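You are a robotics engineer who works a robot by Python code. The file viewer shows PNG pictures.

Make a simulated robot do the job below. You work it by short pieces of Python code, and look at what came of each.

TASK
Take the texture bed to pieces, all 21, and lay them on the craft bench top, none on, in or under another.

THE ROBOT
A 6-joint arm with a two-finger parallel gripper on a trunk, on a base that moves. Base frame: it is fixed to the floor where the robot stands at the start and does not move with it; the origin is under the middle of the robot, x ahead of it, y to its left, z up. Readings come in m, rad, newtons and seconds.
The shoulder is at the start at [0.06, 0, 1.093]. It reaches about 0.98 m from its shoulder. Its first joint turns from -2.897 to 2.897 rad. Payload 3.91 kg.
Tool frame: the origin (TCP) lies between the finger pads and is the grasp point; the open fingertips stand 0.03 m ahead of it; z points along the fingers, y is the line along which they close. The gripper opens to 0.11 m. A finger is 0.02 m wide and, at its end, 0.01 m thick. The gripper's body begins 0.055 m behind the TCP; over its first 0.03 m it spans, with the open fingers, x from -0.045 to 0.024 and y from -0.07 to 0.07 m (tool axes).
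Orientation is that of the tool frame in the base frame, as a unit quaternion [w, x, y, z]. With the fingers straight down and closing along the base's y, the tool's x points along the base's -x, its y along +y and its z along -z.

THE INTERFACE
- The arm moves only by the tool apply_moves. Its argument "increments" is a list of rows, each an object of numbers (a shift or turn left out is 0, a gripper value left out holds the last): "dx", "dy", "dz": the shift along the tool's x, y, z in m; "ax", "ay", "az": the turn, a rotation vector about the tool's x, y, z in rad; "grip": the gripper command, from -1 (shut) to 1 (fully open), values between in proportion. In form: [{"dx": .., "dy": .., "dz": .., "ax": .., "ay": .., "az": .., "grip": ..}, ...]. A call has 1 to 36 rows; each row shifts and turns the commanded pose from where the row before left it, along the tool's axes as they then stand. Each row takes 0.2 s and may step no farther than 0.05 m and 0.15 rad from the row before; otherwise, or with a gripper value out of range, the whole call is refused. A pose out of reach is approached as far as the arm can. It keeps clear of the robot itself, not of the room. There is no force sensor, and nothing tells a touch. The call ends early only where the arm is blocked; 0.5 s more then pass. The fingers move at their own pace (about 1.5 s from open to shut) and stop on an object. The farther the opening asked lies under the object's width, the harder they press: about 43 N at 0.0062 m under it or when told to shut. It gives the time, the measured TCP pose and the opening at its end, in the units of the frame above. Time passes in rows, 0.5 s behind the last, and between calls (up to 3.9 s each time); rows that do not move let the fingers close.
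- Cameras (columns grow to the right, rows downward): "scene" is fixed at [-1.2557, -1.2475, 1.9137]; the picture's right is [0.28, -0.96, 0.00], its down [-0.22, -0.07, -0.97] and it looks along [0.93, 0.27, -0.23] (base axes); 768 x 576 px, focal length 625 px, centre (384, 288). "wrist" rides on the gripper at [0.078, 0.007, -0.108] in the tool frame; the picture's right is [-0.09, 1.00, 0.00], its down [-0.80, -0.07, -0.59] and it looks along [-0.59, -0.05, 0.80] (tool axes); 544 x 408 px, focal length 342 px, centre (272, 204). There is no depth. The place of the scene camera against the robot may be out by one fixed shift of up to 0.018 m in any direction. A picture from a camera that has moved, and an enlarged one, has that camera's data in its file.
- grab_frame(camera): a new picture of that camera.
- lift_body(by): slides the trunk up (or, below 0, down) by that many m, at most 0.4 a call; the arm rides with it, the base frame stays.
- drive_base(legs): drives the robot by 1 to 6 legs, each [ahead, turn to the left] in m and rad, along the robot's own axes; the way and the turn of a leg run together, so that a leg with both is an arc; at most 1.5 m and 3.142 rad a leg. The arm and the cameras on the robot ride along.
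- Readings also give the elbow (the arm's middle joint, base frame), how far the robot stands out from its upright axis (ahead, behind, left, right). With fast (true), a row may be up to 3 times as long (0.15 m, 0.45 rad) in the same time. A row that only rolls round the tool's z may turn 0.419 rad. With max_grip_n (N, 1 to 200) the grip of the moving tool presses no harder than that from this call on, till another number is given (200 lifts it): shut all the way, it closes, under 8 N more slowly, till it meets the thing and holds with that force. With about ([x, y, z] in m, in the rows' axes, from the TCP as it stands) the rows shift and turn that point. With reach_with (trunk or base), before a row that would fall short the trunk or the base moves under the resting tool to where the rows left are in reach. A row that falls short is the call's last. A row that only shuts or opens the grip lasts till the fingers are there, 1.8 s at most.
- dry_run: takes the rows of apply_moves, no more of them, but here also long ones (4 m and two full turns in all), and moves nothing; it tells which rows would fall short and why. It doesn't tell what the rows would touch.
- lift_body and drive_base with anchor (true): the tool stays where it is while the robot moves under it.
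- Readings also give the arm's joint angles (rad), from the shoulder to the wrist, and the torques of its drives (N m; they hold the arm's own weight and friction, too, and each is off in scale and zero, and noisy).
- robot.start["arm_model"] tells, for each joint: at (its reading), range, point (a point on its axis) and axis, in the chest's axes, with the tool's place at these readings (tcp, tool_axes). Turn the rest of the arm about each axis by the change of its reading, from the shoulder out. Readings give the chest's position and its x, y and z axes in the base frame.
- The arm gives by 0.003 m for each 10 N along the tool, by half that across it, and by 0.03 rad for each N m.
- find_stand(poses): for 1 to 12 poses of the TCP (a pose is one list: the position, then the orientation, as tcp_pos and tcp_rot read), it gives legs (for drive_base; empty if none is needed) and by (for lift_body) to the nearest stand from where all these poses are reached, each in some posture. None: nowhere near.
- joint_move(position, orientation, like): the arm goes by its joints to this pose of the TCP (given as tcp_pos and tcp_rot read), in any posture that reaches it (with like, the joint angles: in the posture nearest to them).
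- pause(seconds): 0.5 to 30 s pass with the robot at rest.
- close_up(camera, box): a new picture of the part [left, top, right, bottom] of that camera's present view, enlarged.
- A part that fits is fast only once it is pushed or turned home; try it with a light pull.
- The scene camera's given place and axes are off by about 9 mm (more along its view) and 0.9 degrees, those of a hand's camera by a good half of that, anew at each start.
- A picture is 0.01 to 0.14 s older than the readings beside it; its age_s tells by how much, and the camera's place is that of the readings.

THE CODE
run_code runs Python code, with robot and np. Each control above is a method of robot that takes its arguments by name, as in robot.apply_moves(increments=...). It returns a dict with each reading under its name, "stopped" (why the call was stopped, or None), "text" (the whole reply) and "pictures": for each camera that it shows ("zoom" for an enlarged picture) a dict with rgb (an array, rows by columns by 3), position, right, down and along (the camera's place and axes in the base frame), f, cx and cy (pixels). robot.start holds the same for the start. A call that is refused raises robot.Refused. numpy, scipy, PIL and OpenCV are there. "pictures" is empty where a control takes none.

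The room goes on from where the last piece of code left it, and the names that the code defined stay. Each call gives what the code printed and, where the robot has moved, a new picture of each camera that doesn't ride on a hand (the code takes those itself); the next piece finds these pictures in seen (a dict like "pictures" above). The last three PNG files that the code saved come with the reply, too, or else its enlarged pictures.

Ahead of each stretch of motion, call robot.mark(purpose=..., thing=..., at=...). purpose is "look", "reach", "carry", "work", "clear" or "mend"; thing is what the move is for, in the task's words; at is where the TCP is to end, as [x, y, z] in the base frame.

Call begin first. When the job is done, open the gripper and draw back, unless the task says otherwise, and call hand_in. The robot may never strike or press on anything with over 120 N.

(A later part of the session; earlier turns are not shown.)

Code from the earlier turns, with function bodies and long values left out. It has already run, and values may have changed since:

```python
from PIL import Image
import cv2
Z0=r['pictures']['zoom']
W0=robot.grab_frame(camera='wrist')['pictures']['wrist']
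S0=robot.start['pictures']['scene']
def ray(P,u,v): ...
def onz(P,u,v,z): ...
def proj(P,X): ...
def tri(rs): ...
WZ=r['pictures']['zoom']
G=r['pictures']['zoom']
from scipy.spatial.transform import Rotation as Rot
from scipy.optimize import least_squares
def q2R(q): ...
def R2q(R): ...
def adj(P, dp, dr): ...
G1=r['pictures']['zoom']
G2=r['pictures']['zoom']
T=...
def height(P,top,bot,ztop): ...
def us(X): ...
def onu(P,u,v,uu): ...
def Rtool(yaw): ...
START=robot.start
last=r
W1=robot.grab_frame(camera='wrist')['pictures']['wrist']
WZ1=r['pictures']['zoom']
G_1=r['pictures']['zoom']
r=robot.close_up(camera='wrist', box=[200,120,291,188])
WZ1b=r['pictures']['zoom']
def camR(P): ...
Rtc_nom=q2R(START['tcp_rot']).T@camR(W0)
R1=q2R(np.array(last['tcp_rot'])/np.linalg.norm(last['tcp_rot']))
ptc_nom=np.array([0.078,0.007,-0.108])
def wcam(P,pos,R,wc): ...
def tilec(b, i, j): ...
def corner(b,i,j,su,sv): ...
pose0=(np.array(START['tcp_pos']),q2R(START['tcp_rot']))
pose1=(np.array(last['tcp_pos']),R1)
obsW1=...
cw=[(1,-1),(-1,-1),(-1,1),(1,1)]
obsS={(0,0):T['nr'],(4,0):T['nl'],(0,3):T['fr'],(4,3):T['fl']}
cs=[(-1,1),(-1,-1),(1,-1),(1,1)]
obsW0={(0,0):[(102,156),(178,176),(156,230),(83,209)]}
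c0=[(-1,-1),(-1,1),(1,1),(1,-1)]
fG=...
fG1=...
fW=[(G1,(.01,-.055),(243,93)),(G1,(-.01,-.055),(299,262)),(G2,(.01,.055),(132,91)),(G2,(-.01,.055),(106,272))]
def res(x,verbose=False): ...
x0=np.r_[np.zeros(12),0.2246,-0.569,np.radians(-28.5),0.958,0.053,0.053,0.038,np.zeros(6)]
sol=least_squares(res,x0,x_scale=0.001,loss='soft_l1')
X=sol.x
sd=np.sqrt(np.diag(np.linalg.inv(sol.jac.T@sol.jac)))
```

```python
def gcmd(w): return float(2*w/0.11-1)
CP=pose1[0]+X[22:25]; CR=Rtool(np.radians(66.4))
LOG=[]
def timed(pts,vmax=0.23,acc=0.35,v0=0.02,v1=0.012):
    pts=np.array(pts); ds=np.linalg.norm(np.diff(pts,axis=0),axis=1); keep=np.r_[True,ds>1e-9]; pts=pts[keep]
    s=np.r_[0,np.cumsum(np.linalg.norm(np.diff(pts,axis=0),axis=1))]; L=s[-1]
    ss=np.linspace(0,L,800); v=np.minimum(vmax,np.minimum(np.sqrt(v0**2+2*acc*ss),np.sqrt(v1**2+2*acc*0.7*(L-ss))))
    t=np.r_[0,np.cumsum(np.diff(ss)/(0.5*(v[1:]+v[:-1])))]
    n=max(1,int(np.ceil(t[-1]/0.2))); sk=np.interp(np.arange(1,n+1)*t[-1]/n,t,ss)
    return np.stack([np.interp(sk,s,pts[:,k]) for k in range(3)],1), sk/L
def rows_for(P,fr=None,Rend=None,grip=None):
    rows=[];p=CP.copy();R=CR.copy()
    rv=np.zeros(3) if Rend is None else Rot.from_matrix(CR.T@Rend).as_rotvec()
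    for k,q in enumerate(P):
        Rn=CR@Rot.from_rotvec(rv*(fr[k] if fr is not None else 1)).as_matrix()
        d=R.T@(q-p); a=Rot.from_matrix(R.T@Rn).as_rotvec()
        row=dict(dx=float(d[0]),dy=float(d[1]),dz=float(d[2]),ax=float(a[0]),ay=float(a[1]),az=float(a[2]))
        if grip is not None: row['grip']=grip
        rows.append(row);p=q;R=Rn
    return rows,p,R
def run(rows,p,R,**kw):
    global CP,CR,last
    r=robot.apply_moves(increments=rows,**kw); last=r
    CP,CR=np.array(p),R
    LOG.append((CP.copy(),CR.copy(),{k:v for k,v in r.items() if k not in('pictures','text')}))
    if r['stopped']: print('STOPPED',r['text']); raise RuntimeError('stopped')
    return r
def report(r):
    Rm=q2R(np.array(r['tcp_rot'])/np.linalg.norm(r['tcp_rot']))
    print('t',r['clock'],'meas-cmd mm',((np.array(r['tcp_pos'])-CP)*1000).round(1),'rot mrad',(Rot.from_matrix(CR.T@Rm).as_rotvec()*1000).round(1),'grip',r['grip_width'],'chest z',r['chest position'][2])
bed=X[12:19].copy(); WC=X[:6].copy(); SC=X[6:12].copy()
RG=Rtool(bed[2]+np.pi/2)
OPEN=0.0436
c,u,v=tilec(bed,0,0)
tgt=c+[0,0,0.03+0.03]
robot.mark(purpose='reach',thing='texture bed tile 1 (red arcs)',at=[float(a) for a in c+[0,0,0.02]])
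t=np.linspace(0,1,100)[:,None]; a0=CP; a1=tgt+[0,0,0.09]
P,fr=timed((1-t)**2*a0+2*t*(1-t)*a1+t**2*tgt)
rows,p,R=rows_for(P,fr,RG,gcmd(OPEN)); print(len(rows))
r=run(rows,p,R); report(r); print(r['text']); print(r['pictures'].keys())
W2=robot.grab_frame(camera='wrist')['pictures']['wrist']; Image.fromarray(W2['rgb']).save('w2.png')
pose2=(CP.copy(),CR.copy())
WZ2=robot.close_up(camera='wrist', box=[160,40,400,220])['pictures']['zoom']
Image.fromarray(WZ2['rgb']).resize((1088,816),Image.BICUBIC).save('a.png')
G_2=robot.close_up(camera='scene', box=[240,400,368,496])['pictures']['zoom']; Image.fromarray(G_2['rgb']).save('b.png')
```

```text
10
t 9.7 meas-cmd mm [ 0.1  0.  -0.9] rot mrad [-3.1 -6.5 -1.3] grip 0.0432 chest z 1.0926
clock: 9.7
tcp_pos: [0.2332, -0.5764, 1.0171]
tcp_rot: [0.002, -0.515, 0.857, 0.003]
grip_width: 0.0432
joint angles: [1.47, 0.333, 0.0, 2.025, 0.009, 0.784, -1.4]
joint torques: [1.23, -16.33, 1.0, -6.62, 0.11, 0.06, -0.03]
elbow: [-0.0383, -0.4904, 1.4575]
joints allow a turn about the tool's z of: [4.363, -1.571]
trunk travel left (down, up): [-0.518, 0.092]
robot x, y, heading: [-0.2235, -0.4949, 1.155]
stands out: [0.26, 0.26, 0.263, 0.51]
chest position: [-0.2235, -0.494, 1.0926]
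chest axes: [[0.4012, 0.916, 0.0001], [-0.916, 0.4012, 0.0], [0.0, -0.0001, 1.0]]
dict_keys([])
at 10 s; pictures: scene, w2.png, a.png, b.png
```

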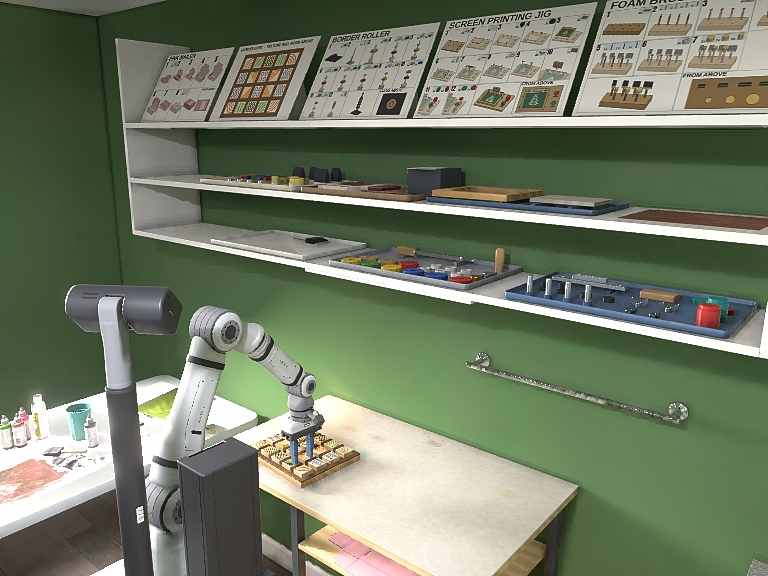

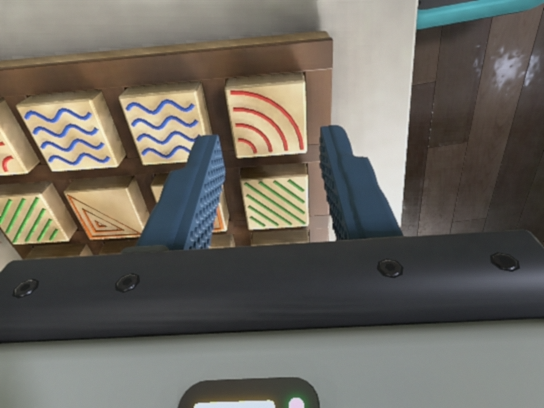

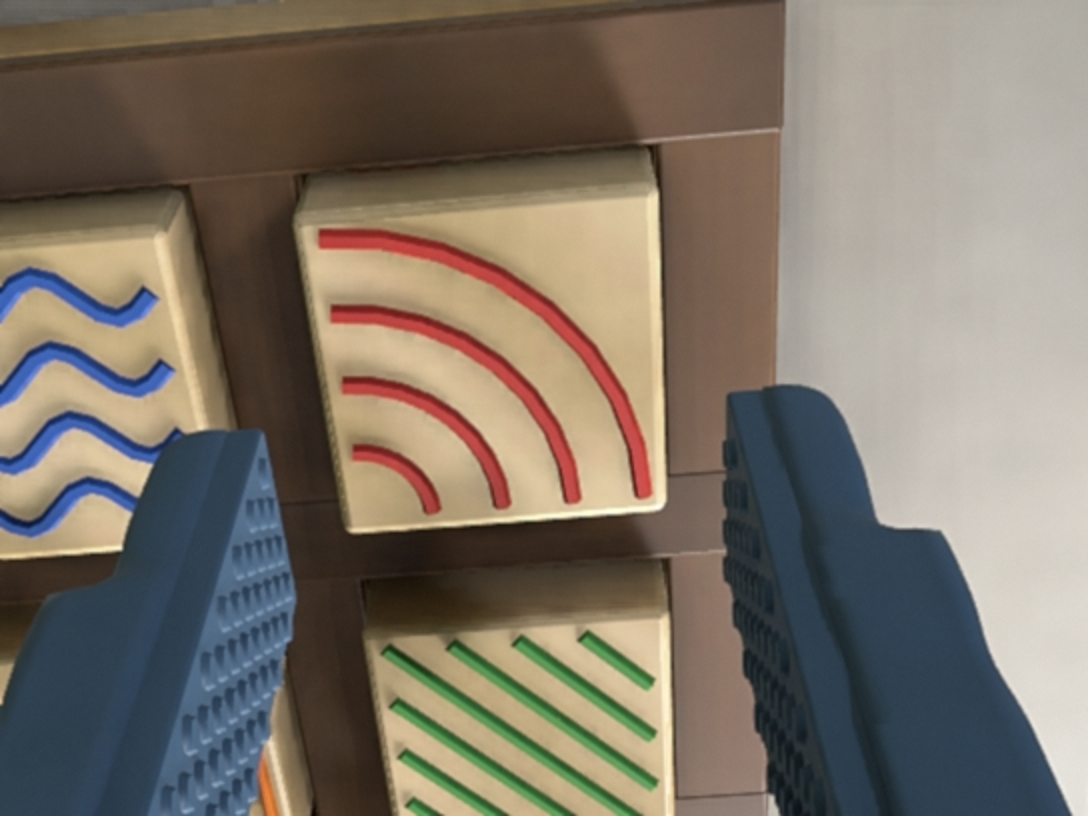

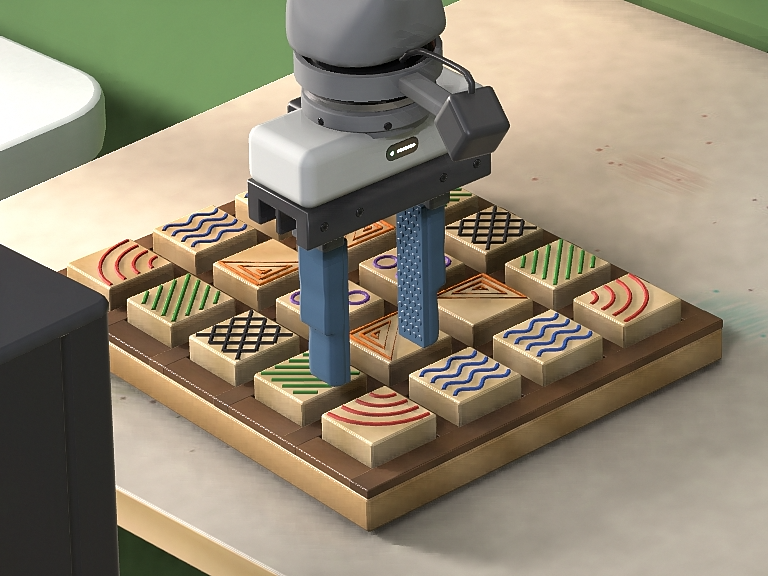

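```python
from scipy.spatial import ConvexHull
from scipy.ndimage import map_coordinates, gaussian_filter
def boxverts(c,u,v,w,h,ch=0.0008):
    V=[]
    for su in(-1,1):
        for sv in(-1,1):
            for (a,b_,z) in ((w/2-ch,w/2-ch,0),(w/2,w/2-ch,-ch),(w/2-ch,w/2,-ch),(w/2,w/2-ch,-h),(w/2-ch,w/2,-h)):
                V.append((su*a,sv*b_,z))
    V=np.array(V); return c+V[:,:1]*u+V[:,1:2]*v+V[:,2:]*np.array([0,0,1.])
def edge_obs(Q,c,u,v,w,h,rng=0.003,n=14,thr=35):
    V=boxverts(c,u,v,w,h); p=proj(Q,V); H=ConvexHull(p).vertices
    img=Q['rgb'].astype(float); lum=gaussian_filter(img[...,0]+img[...,1],0.7)/2
    pxm=Q['f']/((c-Q['position'])@Q['along']); N=max(4,int(rng*pxm)); k=max(2,int(0.0007*pxm))
    out=[]; cen=p.mean(0)
    for a,b_ in zip(H,np.roll(H,-1)):
        if np.linalg.norm((V[a]-V[b_])[:2])<0.02: continue
        e=p[b_]-p[a]; e/=np.linalg.norm(e); nn=np.array([e[1],-e[0]])
        if nn@(p[a]-cen)<0: nn=-nn
        for t in np.linspace(0.1,0.9,n):
            q=p[a]*(1-t)+p[b_]*t; ts=np.arange(-N-k-1,N+k+1.01,0.5); pts=q+ts[:,None]*nn
            if pts.min()<1 or pts[:,0].max()>img.shape[1]-2 or pts[:,1].max()>img.shape[0]-2: continue
            co=[pts[:,1]-0.5,pts[:,0]-0.5]
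            pr=map_coordinates(lum,co,order=1); col=np.stack([map_coordinates(img[...,m],co,order=1) for m in range(3)],1)
            g=-np.gradient(pr); best=None
            for m in range(2*k+2,len(ts)-2*k-2):
                if g[m]>=g[m-1] and g[m]>g[m+1]:
                    ci,co_=col[m-2*k],col[m+2*k]; con=pr[m-2*k]-pr[m+2*k]
                    if con>thr and ci[0]>ci[2]+12 and 0.78*ci[0]<ci[1]<1.02*ci[0] and co_[0]>=co_[2]-3 and 0.55*co_[0]<co_[1]<0.88*co_[0]+4 and co_[0]<150:
                        if best is None or g[m]>g[best]: best=m
            if best is None: continue
            m=best; den=g[m-1]-2*g[m]+g[m+1]; off=0.5*(g[m-1]-g[m+1])/den if den!=0 else 0
            out.append((a,b_,t,q+(ts[m]+0.5*off)*nn,nn))
    return out
def edge_res(Q,c,u,v,w,h,ob):
    if not ob: return np.zeros(0)
    p=proj(Q,boxverts(c,u,v,w,h)); a=np.array([o[0] for o in ob]);b_=np.array([o[1] for o in ob]);t=np.array([o[2] for o in ob])[:,None]
    q=p[a]*(1-t)+p[b_]*t; m=np.array([o[3] for o in ob]); nn=np.array([o[4] for o in ob])
    return ((q-m)*nn).sum(1)/(Q['f']/((c-Q['position'])@Q['along']))
def measpose(r): return np.array(r['tcp_pos']),q2R(np.array(r['tcp_rot'])/np.linalg.norm(r['tcp_rot']))
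pose2m=measpose(last)
WZ2b=robot.close_up(camera='wrist', box=[0,20,340,275])['pictures']['zoom']
fW2=[((.01,-1),(262,430)),((-.01,-1),(298,603)),((.01,1),(727,393)),((-.01,1),(723,568))]
fG2=[((-.01,1,.01),(310,375)),((.01,1,.01),(336,387)),((.01,1,0),(351,381)),((-.01,-1,0),(399,338)),((.01,-1,0),(425,348)),((.01,-1,.01),(438,342))]
def cams(x):
    wc,sc=x[:6],x[6:12]
    R_1=pose1[1]@Rot.from_rotvec(x[30:33]).as_matrix(); R_2=pose2m[1]@Rot.from_rotvec(x[33:36]).as_matrix()
    return {'w1':wcam(WZ1,pose1[0]+x[22:25],R_1,wc),'w2':wcam(WZ2,pose2m[0]+x[25:28],R_2,wc),'w2b':wcam(WZ2b,pose2m[0]+x[25:28],R_2,wc),'s':adj(Z0,sc[:3],sc[3:])},R_2
vis={'w1':[(i,j) for i in range(3) for j in range(4)],'w2':[(0,0),(0,1),(1,0)],'w2b':[(0,0),(0,1),(0,2),(1,0),(1,2),(1,3)],'s':[(0,j) for j in range(4)]+[(i,0) for i in range(1,5)]}
def res2(x,OB,verbose=False):
    b=x[12:19]; h=x[28]; gw=x[29]; Cs,R_2=cams(x); out={}
    out['old']=res(x[:25])*np.r_[np.ones(80)*0.4,np.ones(len(res(x[:25]))-80)]
    for k in OB:
        out[k]=np.concatenate([edge_res(Cs[k],*tilec(b,*ij),b[6],h,ob) for ij,ob in OB[k].items()])/(0.0006 if k!='s' else 0.001)
    Q=wcam(WZ2,np.zeros(3),np.eye(3),x[:6]); out['fw2']=np.concatenate([(proj(Q,np.array([f[0],f[1]*gw/2,.03]))-np.array(p)/2)/1.5 for f,p in fW2])
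    Q=adj(G_2,x[6:9],x[9:12]); out['fg2']=np.concatenate([(proj(Q,pose2m[0]+x[25:28]+R_2@np.array([f[0],f[1]*(gw/2+f[2]),.03]))-np.array(p))/1.5 for f,p in fG2])
    out['pr2']=np.r_[x[25:28]/0.0007,(gw-0.0435)/0.0005,x[30:36]/0.002]
    if verbose:
        for k,v_ in out.items(): print(k,len(v_),np.sqrt(np.mean(v_**2)).round(2), v_.round(1) if len(v_)<15 else '')
    return np.concatenate(list(out.values()))
x=np.r_[X,0,0,0,0.013,0.0435,np.zeros(6)]
for it in range(3):
    Cs,_=cams(x); b=x[12:19]
    OB={k:{ij:edge_obs(Cs[k],*tilec(b,*ij),b[6],x[28],rng=0.003 if it==0 else 0.0015) for ij in vis[k]} for k in vis}
    sol=least_squares(res2,x,args=(OB,),x_scale=0.001,loss='soft_l1'); x=sol.x
res2(x,OB,True); sd=np.sqrt(np.diag(np.linalg.inv(sol.jac.T@sol.jac)))
print('wc',x[:6].round(4),sd[:6].round(4));print('sc',x[6:12].round(4));print('bed',x[12:19].round(4),sd[12:19].round(4),np.degrees(x[14]));print(x[19:].round(4))
Cs,R_2=cams(x); b=x[12:19]
print('tile in tool',R_2.T@(tilec(b,0,0)[0]-pose2m[0]-x[25:28]))
def overlay(Q,items,name,obs=None,sc=2):
    im=cv2.resize(Q['rgb'],None,fx=sc,fy=sc,interpolation=cv2.INTER_CUBIC).copy()
    for V in items:
        p=proj(Q,V); p=p[ConvexHull(p).vertices]*sc-0.5
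        cv2.polylines(im,[np.round(p*16).astype(np.int32)],True,(0,255,255),1,cv2.LINE_AA,4)
    for o in (obs or []): cv2.circle(im,tuple(np.round(o[3]*sc-0.5).astype(int).tolist()),2,(255,0,255),-1)
    if name: Image.fromarray(im).save(name)
    return im
for k,nm in (('w2','a.png'),('w2b','b.png'),('s','c.png')):
    overlay(Cs[k],[boxverts(*tilec(b,*ij),b[6],x[28]) for ij in vis[k]],nm,[o for ob in OB[k].values() for o in ob],sc=2 if k!='s' else 1.5)
X2=x.copy()
```

```text
old 128 0.47 
w1 443 0.72 
w2 90 0.43 
w2b 191 0.26 
s 222 0.38 
fw2 8 0.98 [ 0.4 -1.4  0.1  0.3 -1.  -1.   0.5  1.8]
fg2 12 1.19 [-0.4 -1.3 -0.4  1.   0.9 -0.1 -0.5 -3.1 -0.4  0.1  1.7 -0.7]
pr2 10 0.43 [-0.4 -0.3  0.8  0.7 -0.2  0.6  0.1  0.3 -0.  -0.1]
wc [-0.0055  0.0007  0.0016 -0.008  -0.0035 -0.006 ] [0.0004 0.0003 0.0005 0.0021 0.0019 0.0026]
sc [ 0.0027  0.0209 -0.0078 -0.0056  0.0028 -0.0051]
bed [ 0.2343 -0.5766 -0.4893  0.9568  0.0536  0.0538  0.0393] [0.0007 0.0007 0.003  0.001  0.0002 0.0002 0.0001] -28.037245878533952
[ 0.0007  0.0002 -0.     -0.      0.0002 -0.0016 -0.0003 -0.0002  0.0006  0.0133  0.0438 -0.0004  0.0012  0.0002  0.0005 -0.     -0.0002]
tile in tool [-0.00025187 -0.00139762  0.06093164]
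at 10 s; pictures: a.png, b.png, c.png
```

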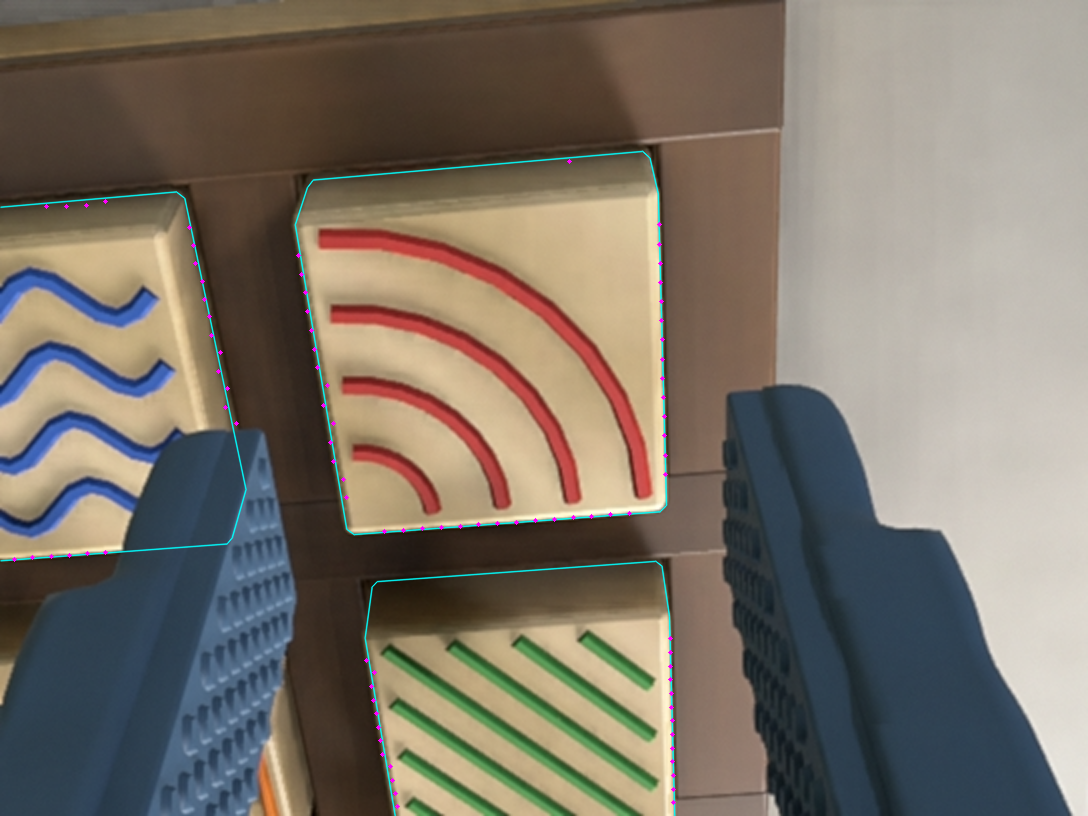

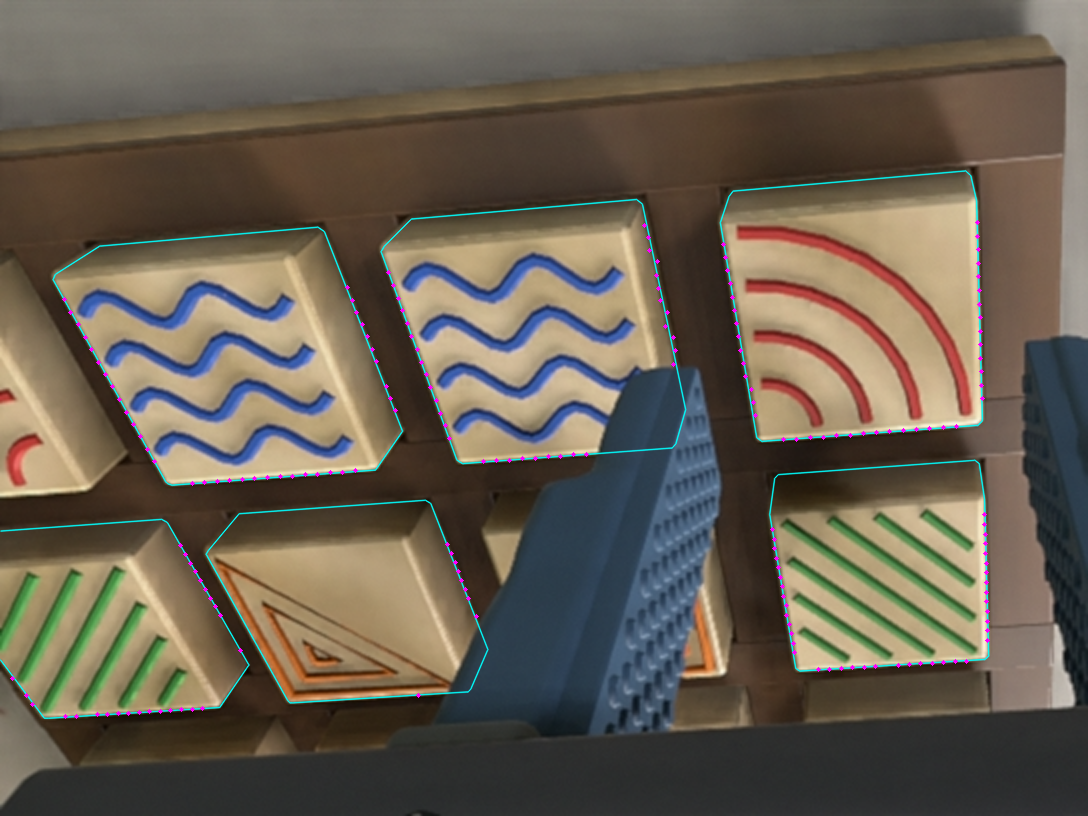

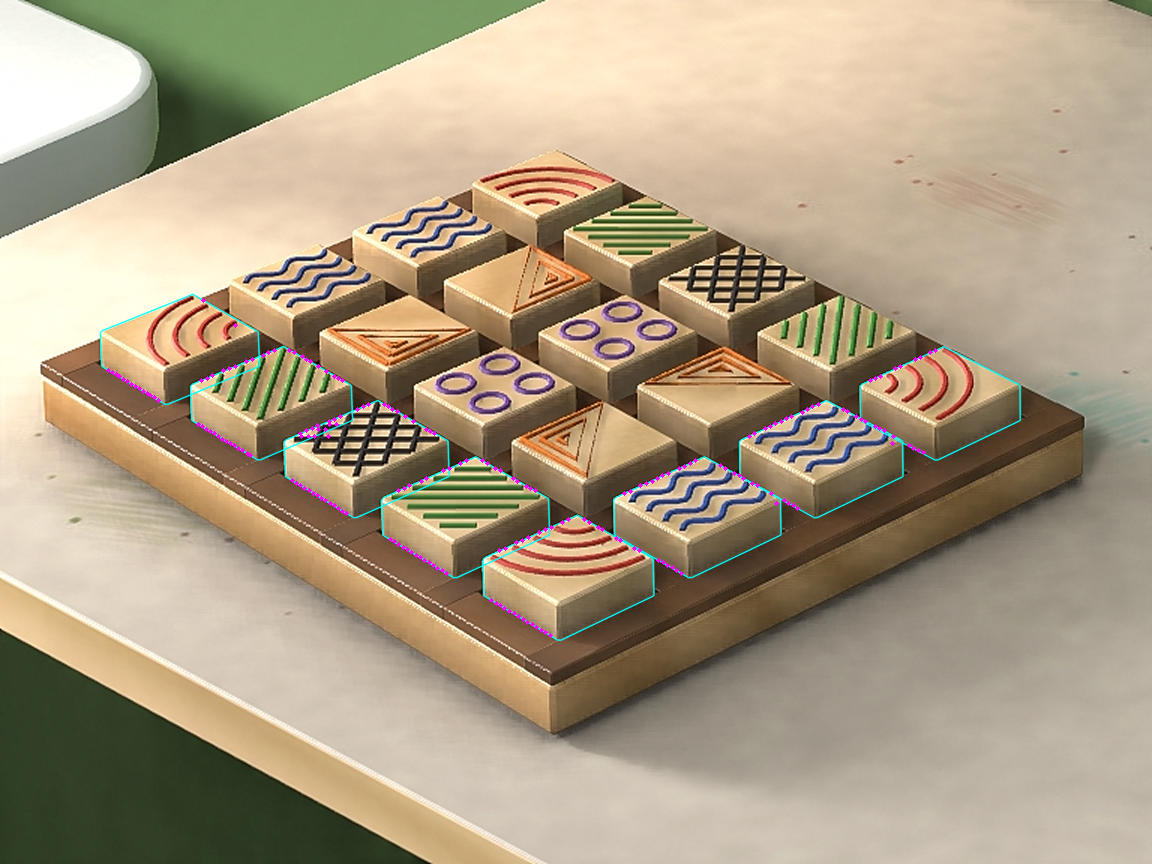

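```python
WC=X2[:6].copy(); SC=X2[6:12].copy(); bed=X2[12:19].copy(); HP=X2[28]; TW=bed[6]
Z3=adj(dict(Z0),SC[:3],SC[3:])
c,u,v=tilec(bed,0,0)
Xc=onz(Z3,367,448,bed[3]-HP)
def z_at(P,Xc,vpx):
    zs=np.linspace(0.9,0.97,1401); p=proj(P,np.c_[np.tile(Xc[:2],(1401,1)),zs]); return zs[np.argmin(np.abs(p[:,1]-vpx))]
print('corner',Xc,(Xc-c)@u,(Xc-c)@v)
for y16 in (348,371,457): print(z_at(Z3,Xc,((460+y16/16)-288)*3750.7/625.12-714))
RG=Rtool(bed[2]+np.pi/2)
tt=R_2.T@(c-pose2m[0]-X2[25:28]); d=R_2@(tt-np.array([0,0,0.02])); print(d)
tgt=CP+d
pts=[CP,tgt+[0,0,0.024],tgt]
P,fr=timed(pts,vmax=0.08,acc=0.2)
rows,p,R=rows_for(P,fr,RG); print(len(rows))
r=run(rows,p,R); report(r)
WZ3=robot.close_up(camera='wrist', box=[160,80,400,260])['pictures']['zoom']
Image.fromarray(WZ3['rgb']).resize((1088,816),Image.BICUBIC).save('a.png')
G_3=robot.close_up(camera='scene', box=[272,440,336,488])['pictures']['zoom']; Image.fromarray(G_3['rgb']).save('b.png')
def locate(Z,r,tiles,dof=3,show=None,c_off=np.zeros(3)):
    pos,R=measpose(r); Q=wcam(Z,pos,R,WC); d=c_off.copy()
    for it,rng in enumerate((0.004,0.002,0.0012)):
        OB={ij:edge_obs(Q,tilec(bed,*ij)[0]+d,u,v,TW,HP,rng=rng) for ij in tiles}
        f=lambda e: np.r_[np.concatenate([edge_res(Q,tilec(bed,*ij)[0]+e,u,v,TW,HP,ob) for ij,ob in OB.items()])/0.0003,e[:2]/0.005,e[2]/0.0003]
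        s=least_squares(f,d,x_scale=0.001,loss='cauchy'); d=s.x
    n=sum(len(o) for o in OB.values()); rr=f(d)[:-3]*0.3
    im=overlay(Q,[boxverts(tilec(bed,*ij)[0]+d,u,v,TW,HP) for ij in tiles],show,[o for ob in OB.values() for o in ob],sc=2 if show else 1)
    sdv=np.sqrt(np.diag(np.linalg.inv(s.jac.T@s.jac)))
    return dict(d=d,tool=R.T@(tilec(bed,*tiles[0])[0]+d-pos),n=n,rms=float(np.median(np.abs(rr))),im=im,R=R,sd=sdv)
L=locate(WZ3,r,[(0,0),(1,0)],show='c.png'); print({k:L[k] for k in ('d','tool','n','rms','sd')})
```

```text
corner [ 0.19016931 -0.58944235  0.94341524] -0.03294351243309333 -0.032094829727902764
0.9431499999999999
0.93865
0.92165
[ 0.00138625 -0.00014691 -0.04093253]
5
t 11.0 meas-cmd mm [ 1.9 -0.5 -1.2] rot mrad [-3.1 -6.5 -0.8] grip 0.0432 chest z 1.0926
{'d': array([ 0.00226909,  0.00140536, -0.00298724]), 'tool': array([-0.00163425,  0.00064866,  0.02204971]), 'n': 49, 'rms': 0.08197061353112552, 'sd': array([0.00018855, 0.00031271, 0.00046444])}
at 11 s; pictures: scene, a.png, b.png, c.png
```

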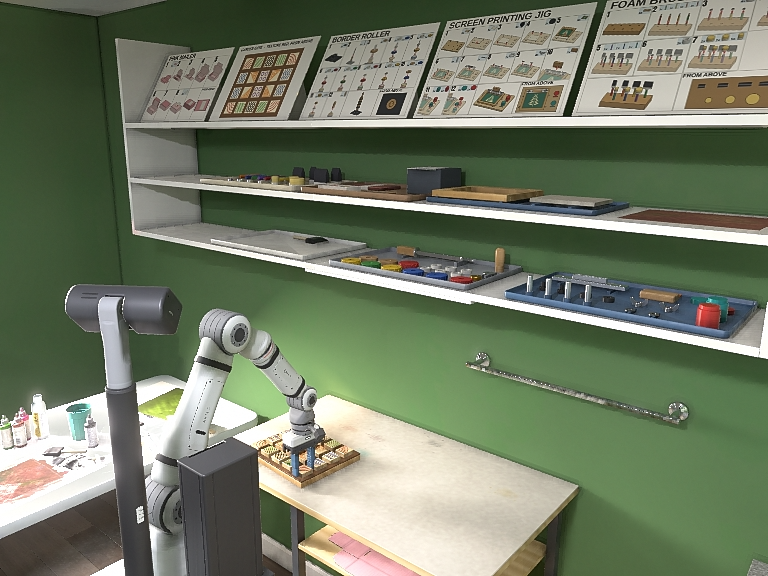

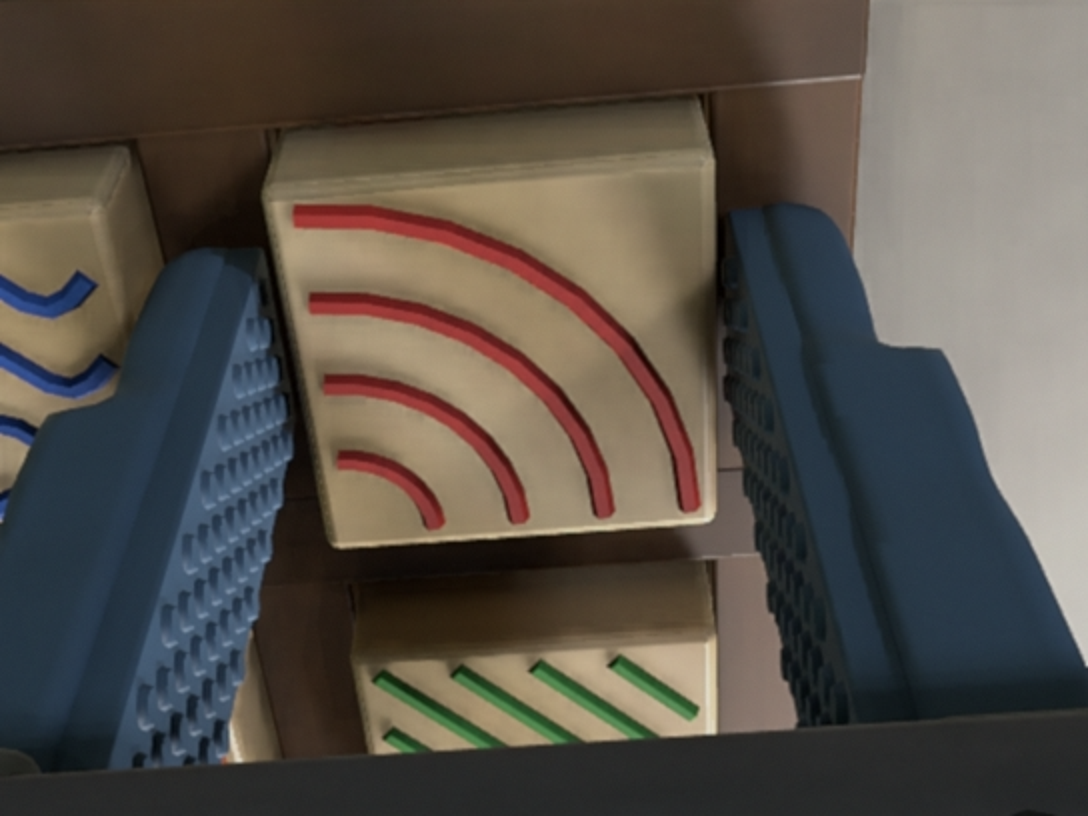

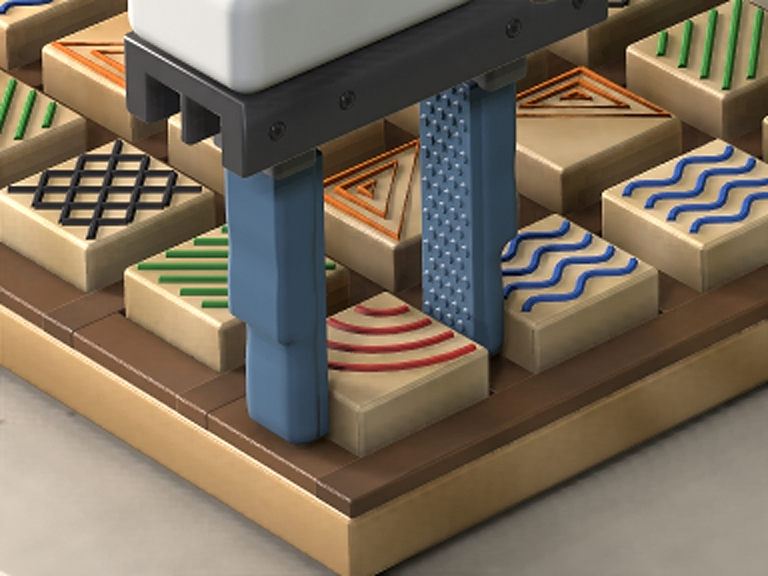

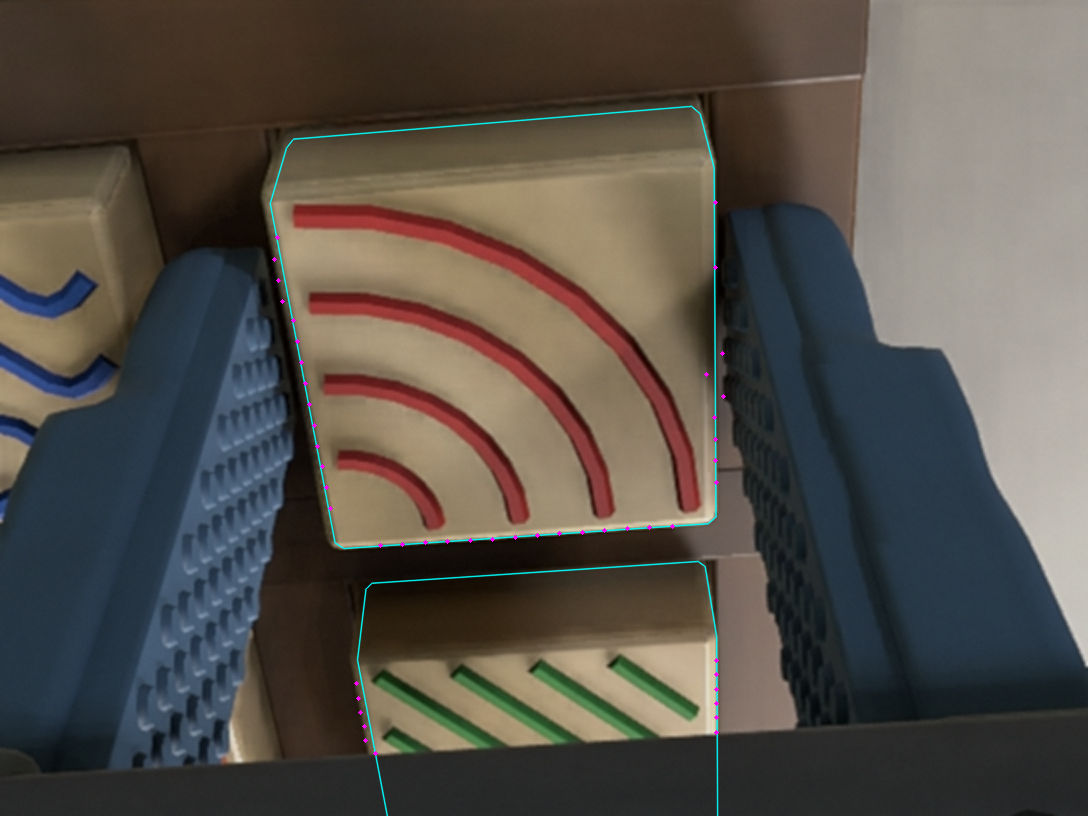

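```python
ZB=0.9215
c00,u,v=tilec(bed,0,0)
def spot(i,j):
    p=c00+u*(0.02+0.062*j)-v*(0.09+0.06*(4-i)); return np.array([p[0],p[1],ZB])
S3=adj(dict(S0),SC[:3],SC[3:])
O=onz(S3,201,452,ZB); FL=onz(S3,329,395,ZB); FR=onz(S3,579,487,ZB)
sdir=(FR-FL)/np.linalg.norm(FR-FL); udir=np.array([-sdir[1],sdir[0],0])
print(us(FL),us(FR),[us(spot(i,j)) for i in (0,4) for j in (0,3)])
SHUT=0.035
r=run([dict(grip=gcmd(SHUT))],CP,CR); report(r)
robot.mark(purpose='carry',thing='texture bed tile 1 (red arcs)',at=[float(a) for a in spot(0,0)+[0,0,0.038]])
P,fr=timed([CP,CP+[0,0,0.03]],vmax=0.08,acc=0.2,v0=0.01)
rows,p,R=rows_for(P); r=run(rows,p,R); report(r); print(r['joint torques'])
WZ4=robot.close_up(camera='wrist', box=[160,60,400,240])['pictures']['zoom']
Image.fromarray(WZ4['rgb']).resize((1088,816),Image.BICUBIC).save('a.png')
G_4=robot.close_up(camera='scene', box=[272,436,336,484])['pictures']['zoom']; Image.fromarray(G_4['rgb']).save('b.png')
Q=adj(robot.close_up(camera='scene', box=[230,380,490,575])['pictures']['zoom'],SC[:3],SC[3:])
overlay(Q,[boxverts(spot(i,j)+[0,0,0.018],u,v,TW,0.018) for i in range(5) for j in range(4)],'c.png',sc=1);
```

```text
[ 0.579 -0.008  0.922] [0.579 0.994 0.922] [array([0.09 , 0.697, 0.922]), array([0.275, 0.712, 0.922]), array([0.109, 0.458, 0.922]), array([0.294, 0.473, 0.922])]
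t 11.6 meas-cmd mm [ 1.9 -0.5 -1.2] rot mrad [-3.1 -6.5 -0.8] grip 0.0391 chest z 1.0926
t 12.8 meas-cmd mm [ 0.1 -0.1  0.3] rot mrad [-3.1 -6.5 -0.8] grip 0.0388 chest z 1.0926
[1.27, -17.14, 0.98, -6.95, 0.03, 0.18, 0.02]
at 13 s; pictures: scene, a.png, b.png, c.png
```

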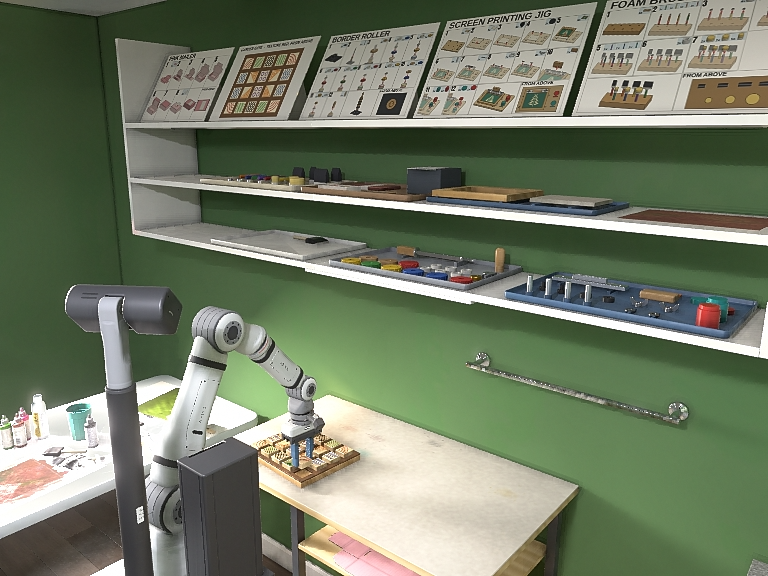

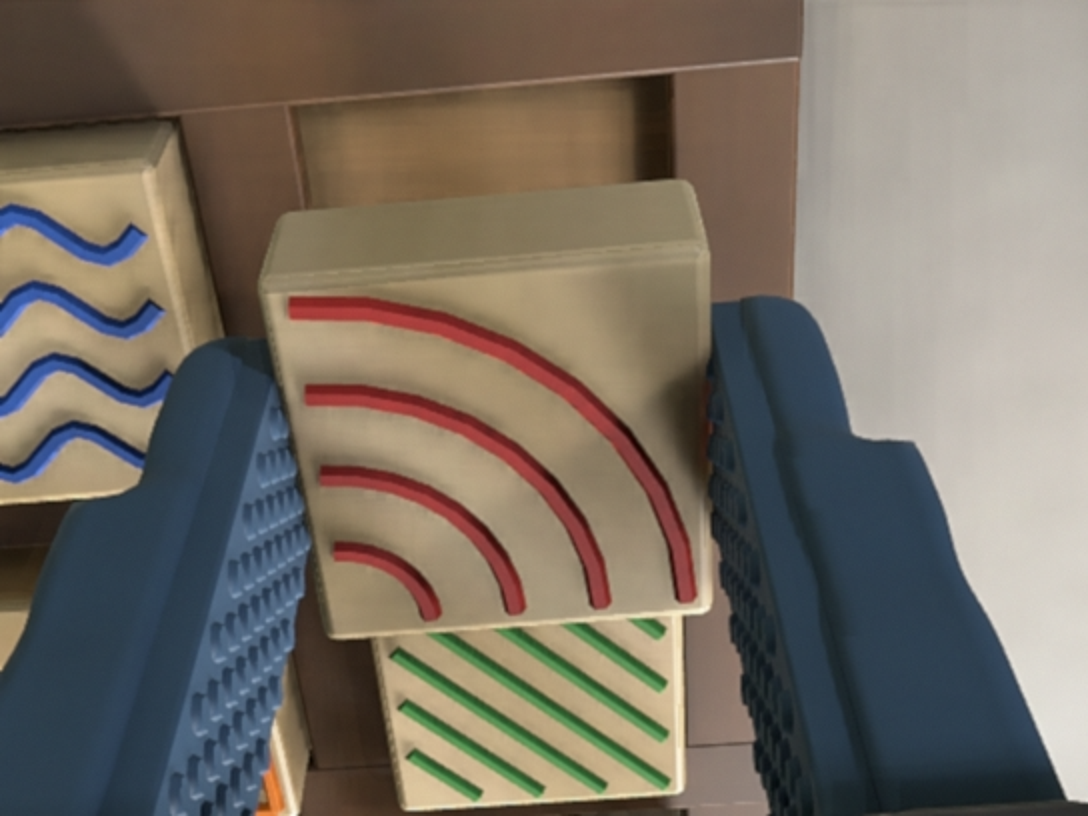

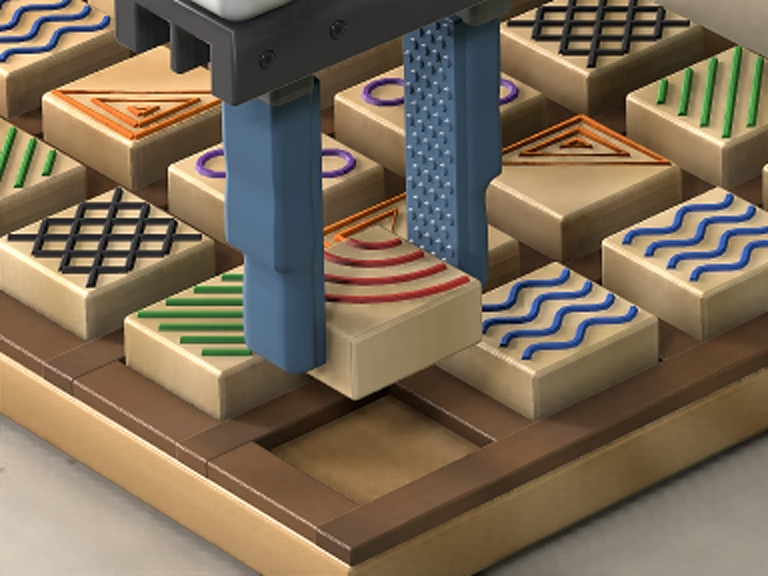

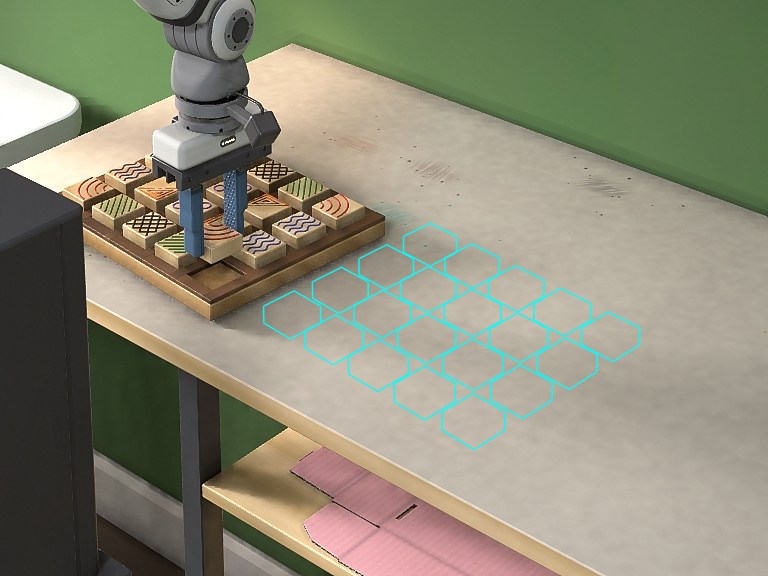

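```python
def hop(p0,p1,zc,h0,h1,rad=0.07):
    p0=np.array(p0);p1=np.array(p1); e=p1-p0; e[2]=0; L=np.linalg.norm(e); e/=L; rad=min(rad,L/2)
    t=np.linspace(0,1,40)[:,None]; Z=np.array([0,0,1.])
    a=p0+Z*h0; b=np.r_[p0[:2],zc]; c=b+e*rad
    f=p1+Z*h1; e2=np.r_[p1[:2],zc]; d=e2-e*rad
    bz=lambda A,B,C:(1-t)**2*A+2*t*(1-t)*B+t**2*C
    return np.vstack([p0,bz(a,b,c),bz(d,e2,f),p1])
ZG=0.9771; DZ=0.0175
tgt=spot(0,0); tgt[2]=ZG-DZ
P,fr=timed(hop(CP,tgt,1.017,0,0.02),v1=0.008)
print((np.diff(np.vstack([CP,P]),axis=0)*1000).round(1))
rows,p,R=rows_for(P); r=run(rows,p,R); report(r); print(r['joint torques'],r['joint angles'])
def scene_zoom(Xw,half=32):
    q=proj(S3,Xw); x0=int(round(q[0]-half)); y0=int(round(min(q[1]-half*0.75,576-half*1.5)))
    return adj(robot.close_up(camera='scene', box=[x0,y0,x0+2*half,y0+int(1.5*half)])['pictures']['zoom'],SC[:3],SC[3:])
Q=scene_zoom(spot(0,0)+[0,0,0.02]); Image.fromarray(Q['rgb']).save('b.png')
WZ5=robot.close_up(camera='wrist', box=[160,60,400,240])['pictures']['zoom']
Image.fromarray(WZ5['rgb']).resize((1088,816),Image.BICUBIC).save('a.png')
```

```text
[[ -3.4  -7.4   5.6]
 [ -9.7 -21.3   3.3]
 [-15.3 -33.5   1.1]
 [-18.6 -40.5   0. ]
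 [-18.6 -40.6   0. ]
 [-18.6 -40.6   0. ]
 [-18.6 -40.6   0. ]
 [-17.7 -38.6  -2. ]
 [-13.  -28.3 -12.2]
 [ -4.3  -9.3 -21.6]
 [ -0.   -0.  -15.4]
 [  0.    0.   -6.2]]
t 15.7 meas-cmd mm [0.8 0.8 0.3] rot mrad [-1.   1.7 -0.8] grip 0.0388 chest z 1.0926
[0.81, -20.96, 1.03, -6.58, 0.03, 0.06, 0.02] [2.131, 0.572, 0.0, 1.815, -0.005, 0.754, -2.053]
at 16 s; pictures: scene, b.png, a.png
```

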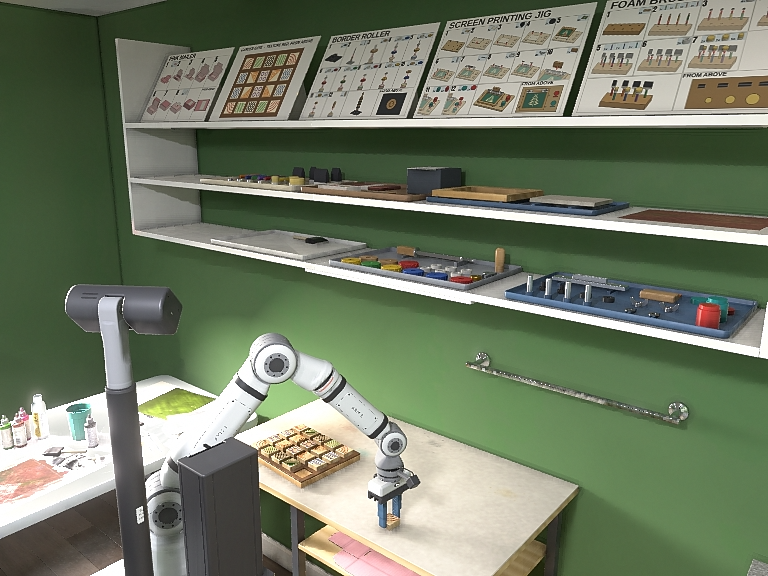

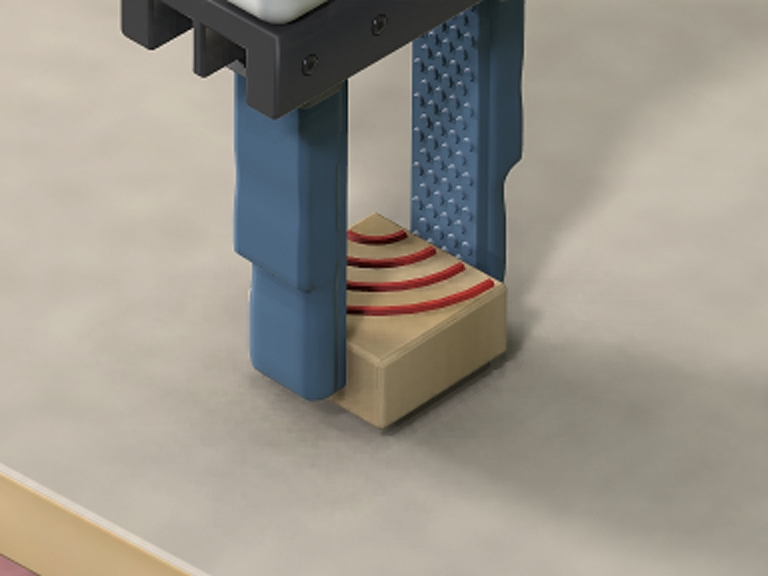

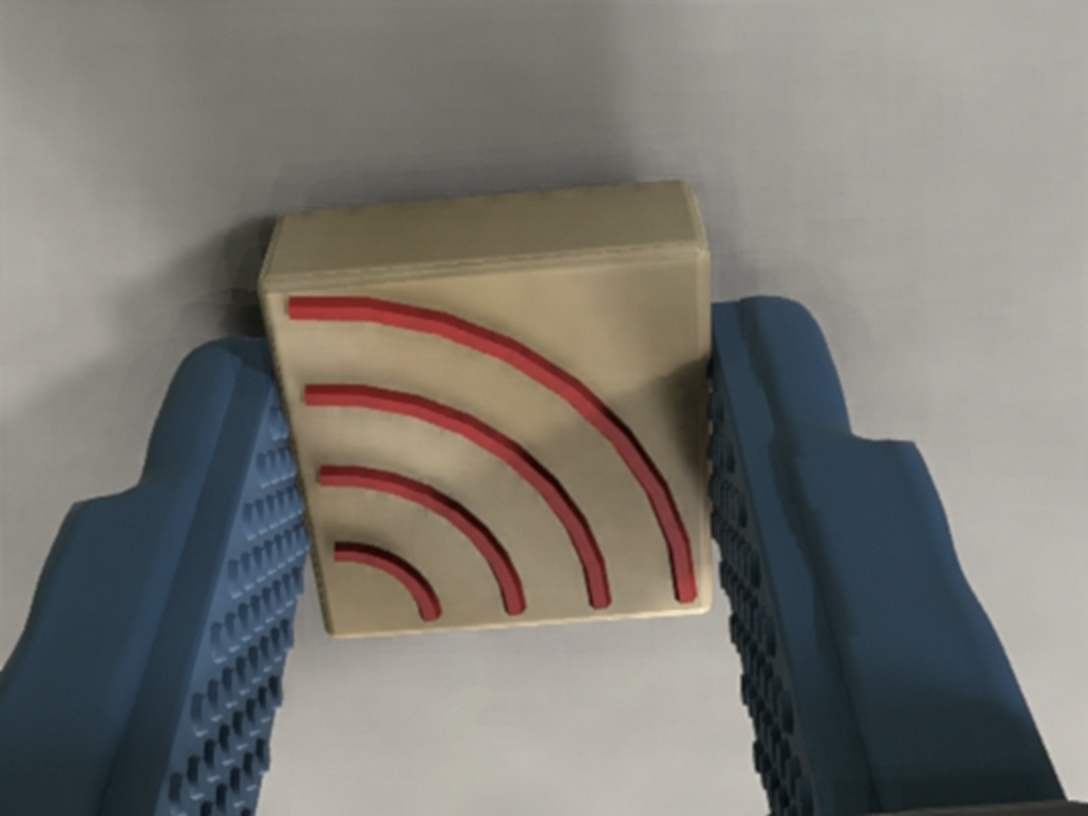

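```python
Qb=Q; Wb=WZ5
robot.mark(purpose='clear',thing='texture bed tile 1 (red arcs)',at=[float(a) for a in CP+[0,0,0.02]])
r=run([dict(grip=gcmd(OPEN))],CP,CR); report(r); print(r['joint torques'])
Q=scene_zoom(spot(0,0)+[0,0,0.02]); Image.fromarray(Q['rgb']).save('b.png')
WZ6=robot.close_up(camera='wrist', box=[160,60,400,240])['pictures']['zoom']
def shift(A,B,box,m=20):
    x0,y0,x1,y1=box; a=A[y0:y1,x0:x1].astype(np.float32); b=B[y0-m:y1+m,x0-m:x1+m].astype(np.float32)
    c=cv2.matchTemplate(b,a,cv2.TM_CCOEFF_NORMED); k=np.unravel_index(c.argmax(),c.shape)
    f=lambda l,c0,r_:0.5*(l-r_)/(l-2*c0+r_)
    return np.array([k[1]-m+f(c[k[0],k[1]-1],c[k],c[k[0],k[1]+1]),k[0]-m+f(c[k[0]-1,k[1]],c[k],c[k[0]+1,k[1]])]),c.max()
print('tile',shift(Qb['rgb'],Q['rgb'],(360,255,480,330)),'body',shift(Qb['rgb'],Q['rgb'],(290,21,400,80)), 'px/mm', proj(Q,spot(0,0))-proj(Q,spot(0,0)+[0,0,0.001]))
print('wrist',shift(Wb['rgb'],WZ6['rgb'],(170,140,330,300)))
```

```text
t 16.4 meas-cmd mm [1.4 0.3 1.1] rot mrad [-2.1  3.4 -0.8] grip 0.0441 chest z 1.0926
[1.23, -20.92, 0.91, -6.65, 0.07, 0.15, -0.01]
tile (array([-1.44971174, 14.76922186]), np.float32(0.9574175)) body (array([-0.5107342 , -1.89509694]), np.float32(0.9953899)) px/mm [-0.03754777  4.11786606]
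wrist (array([  1.94433264, -10.88739557]), np.float32(0.970139))
at 16 s; pictures: scene, b.png
```

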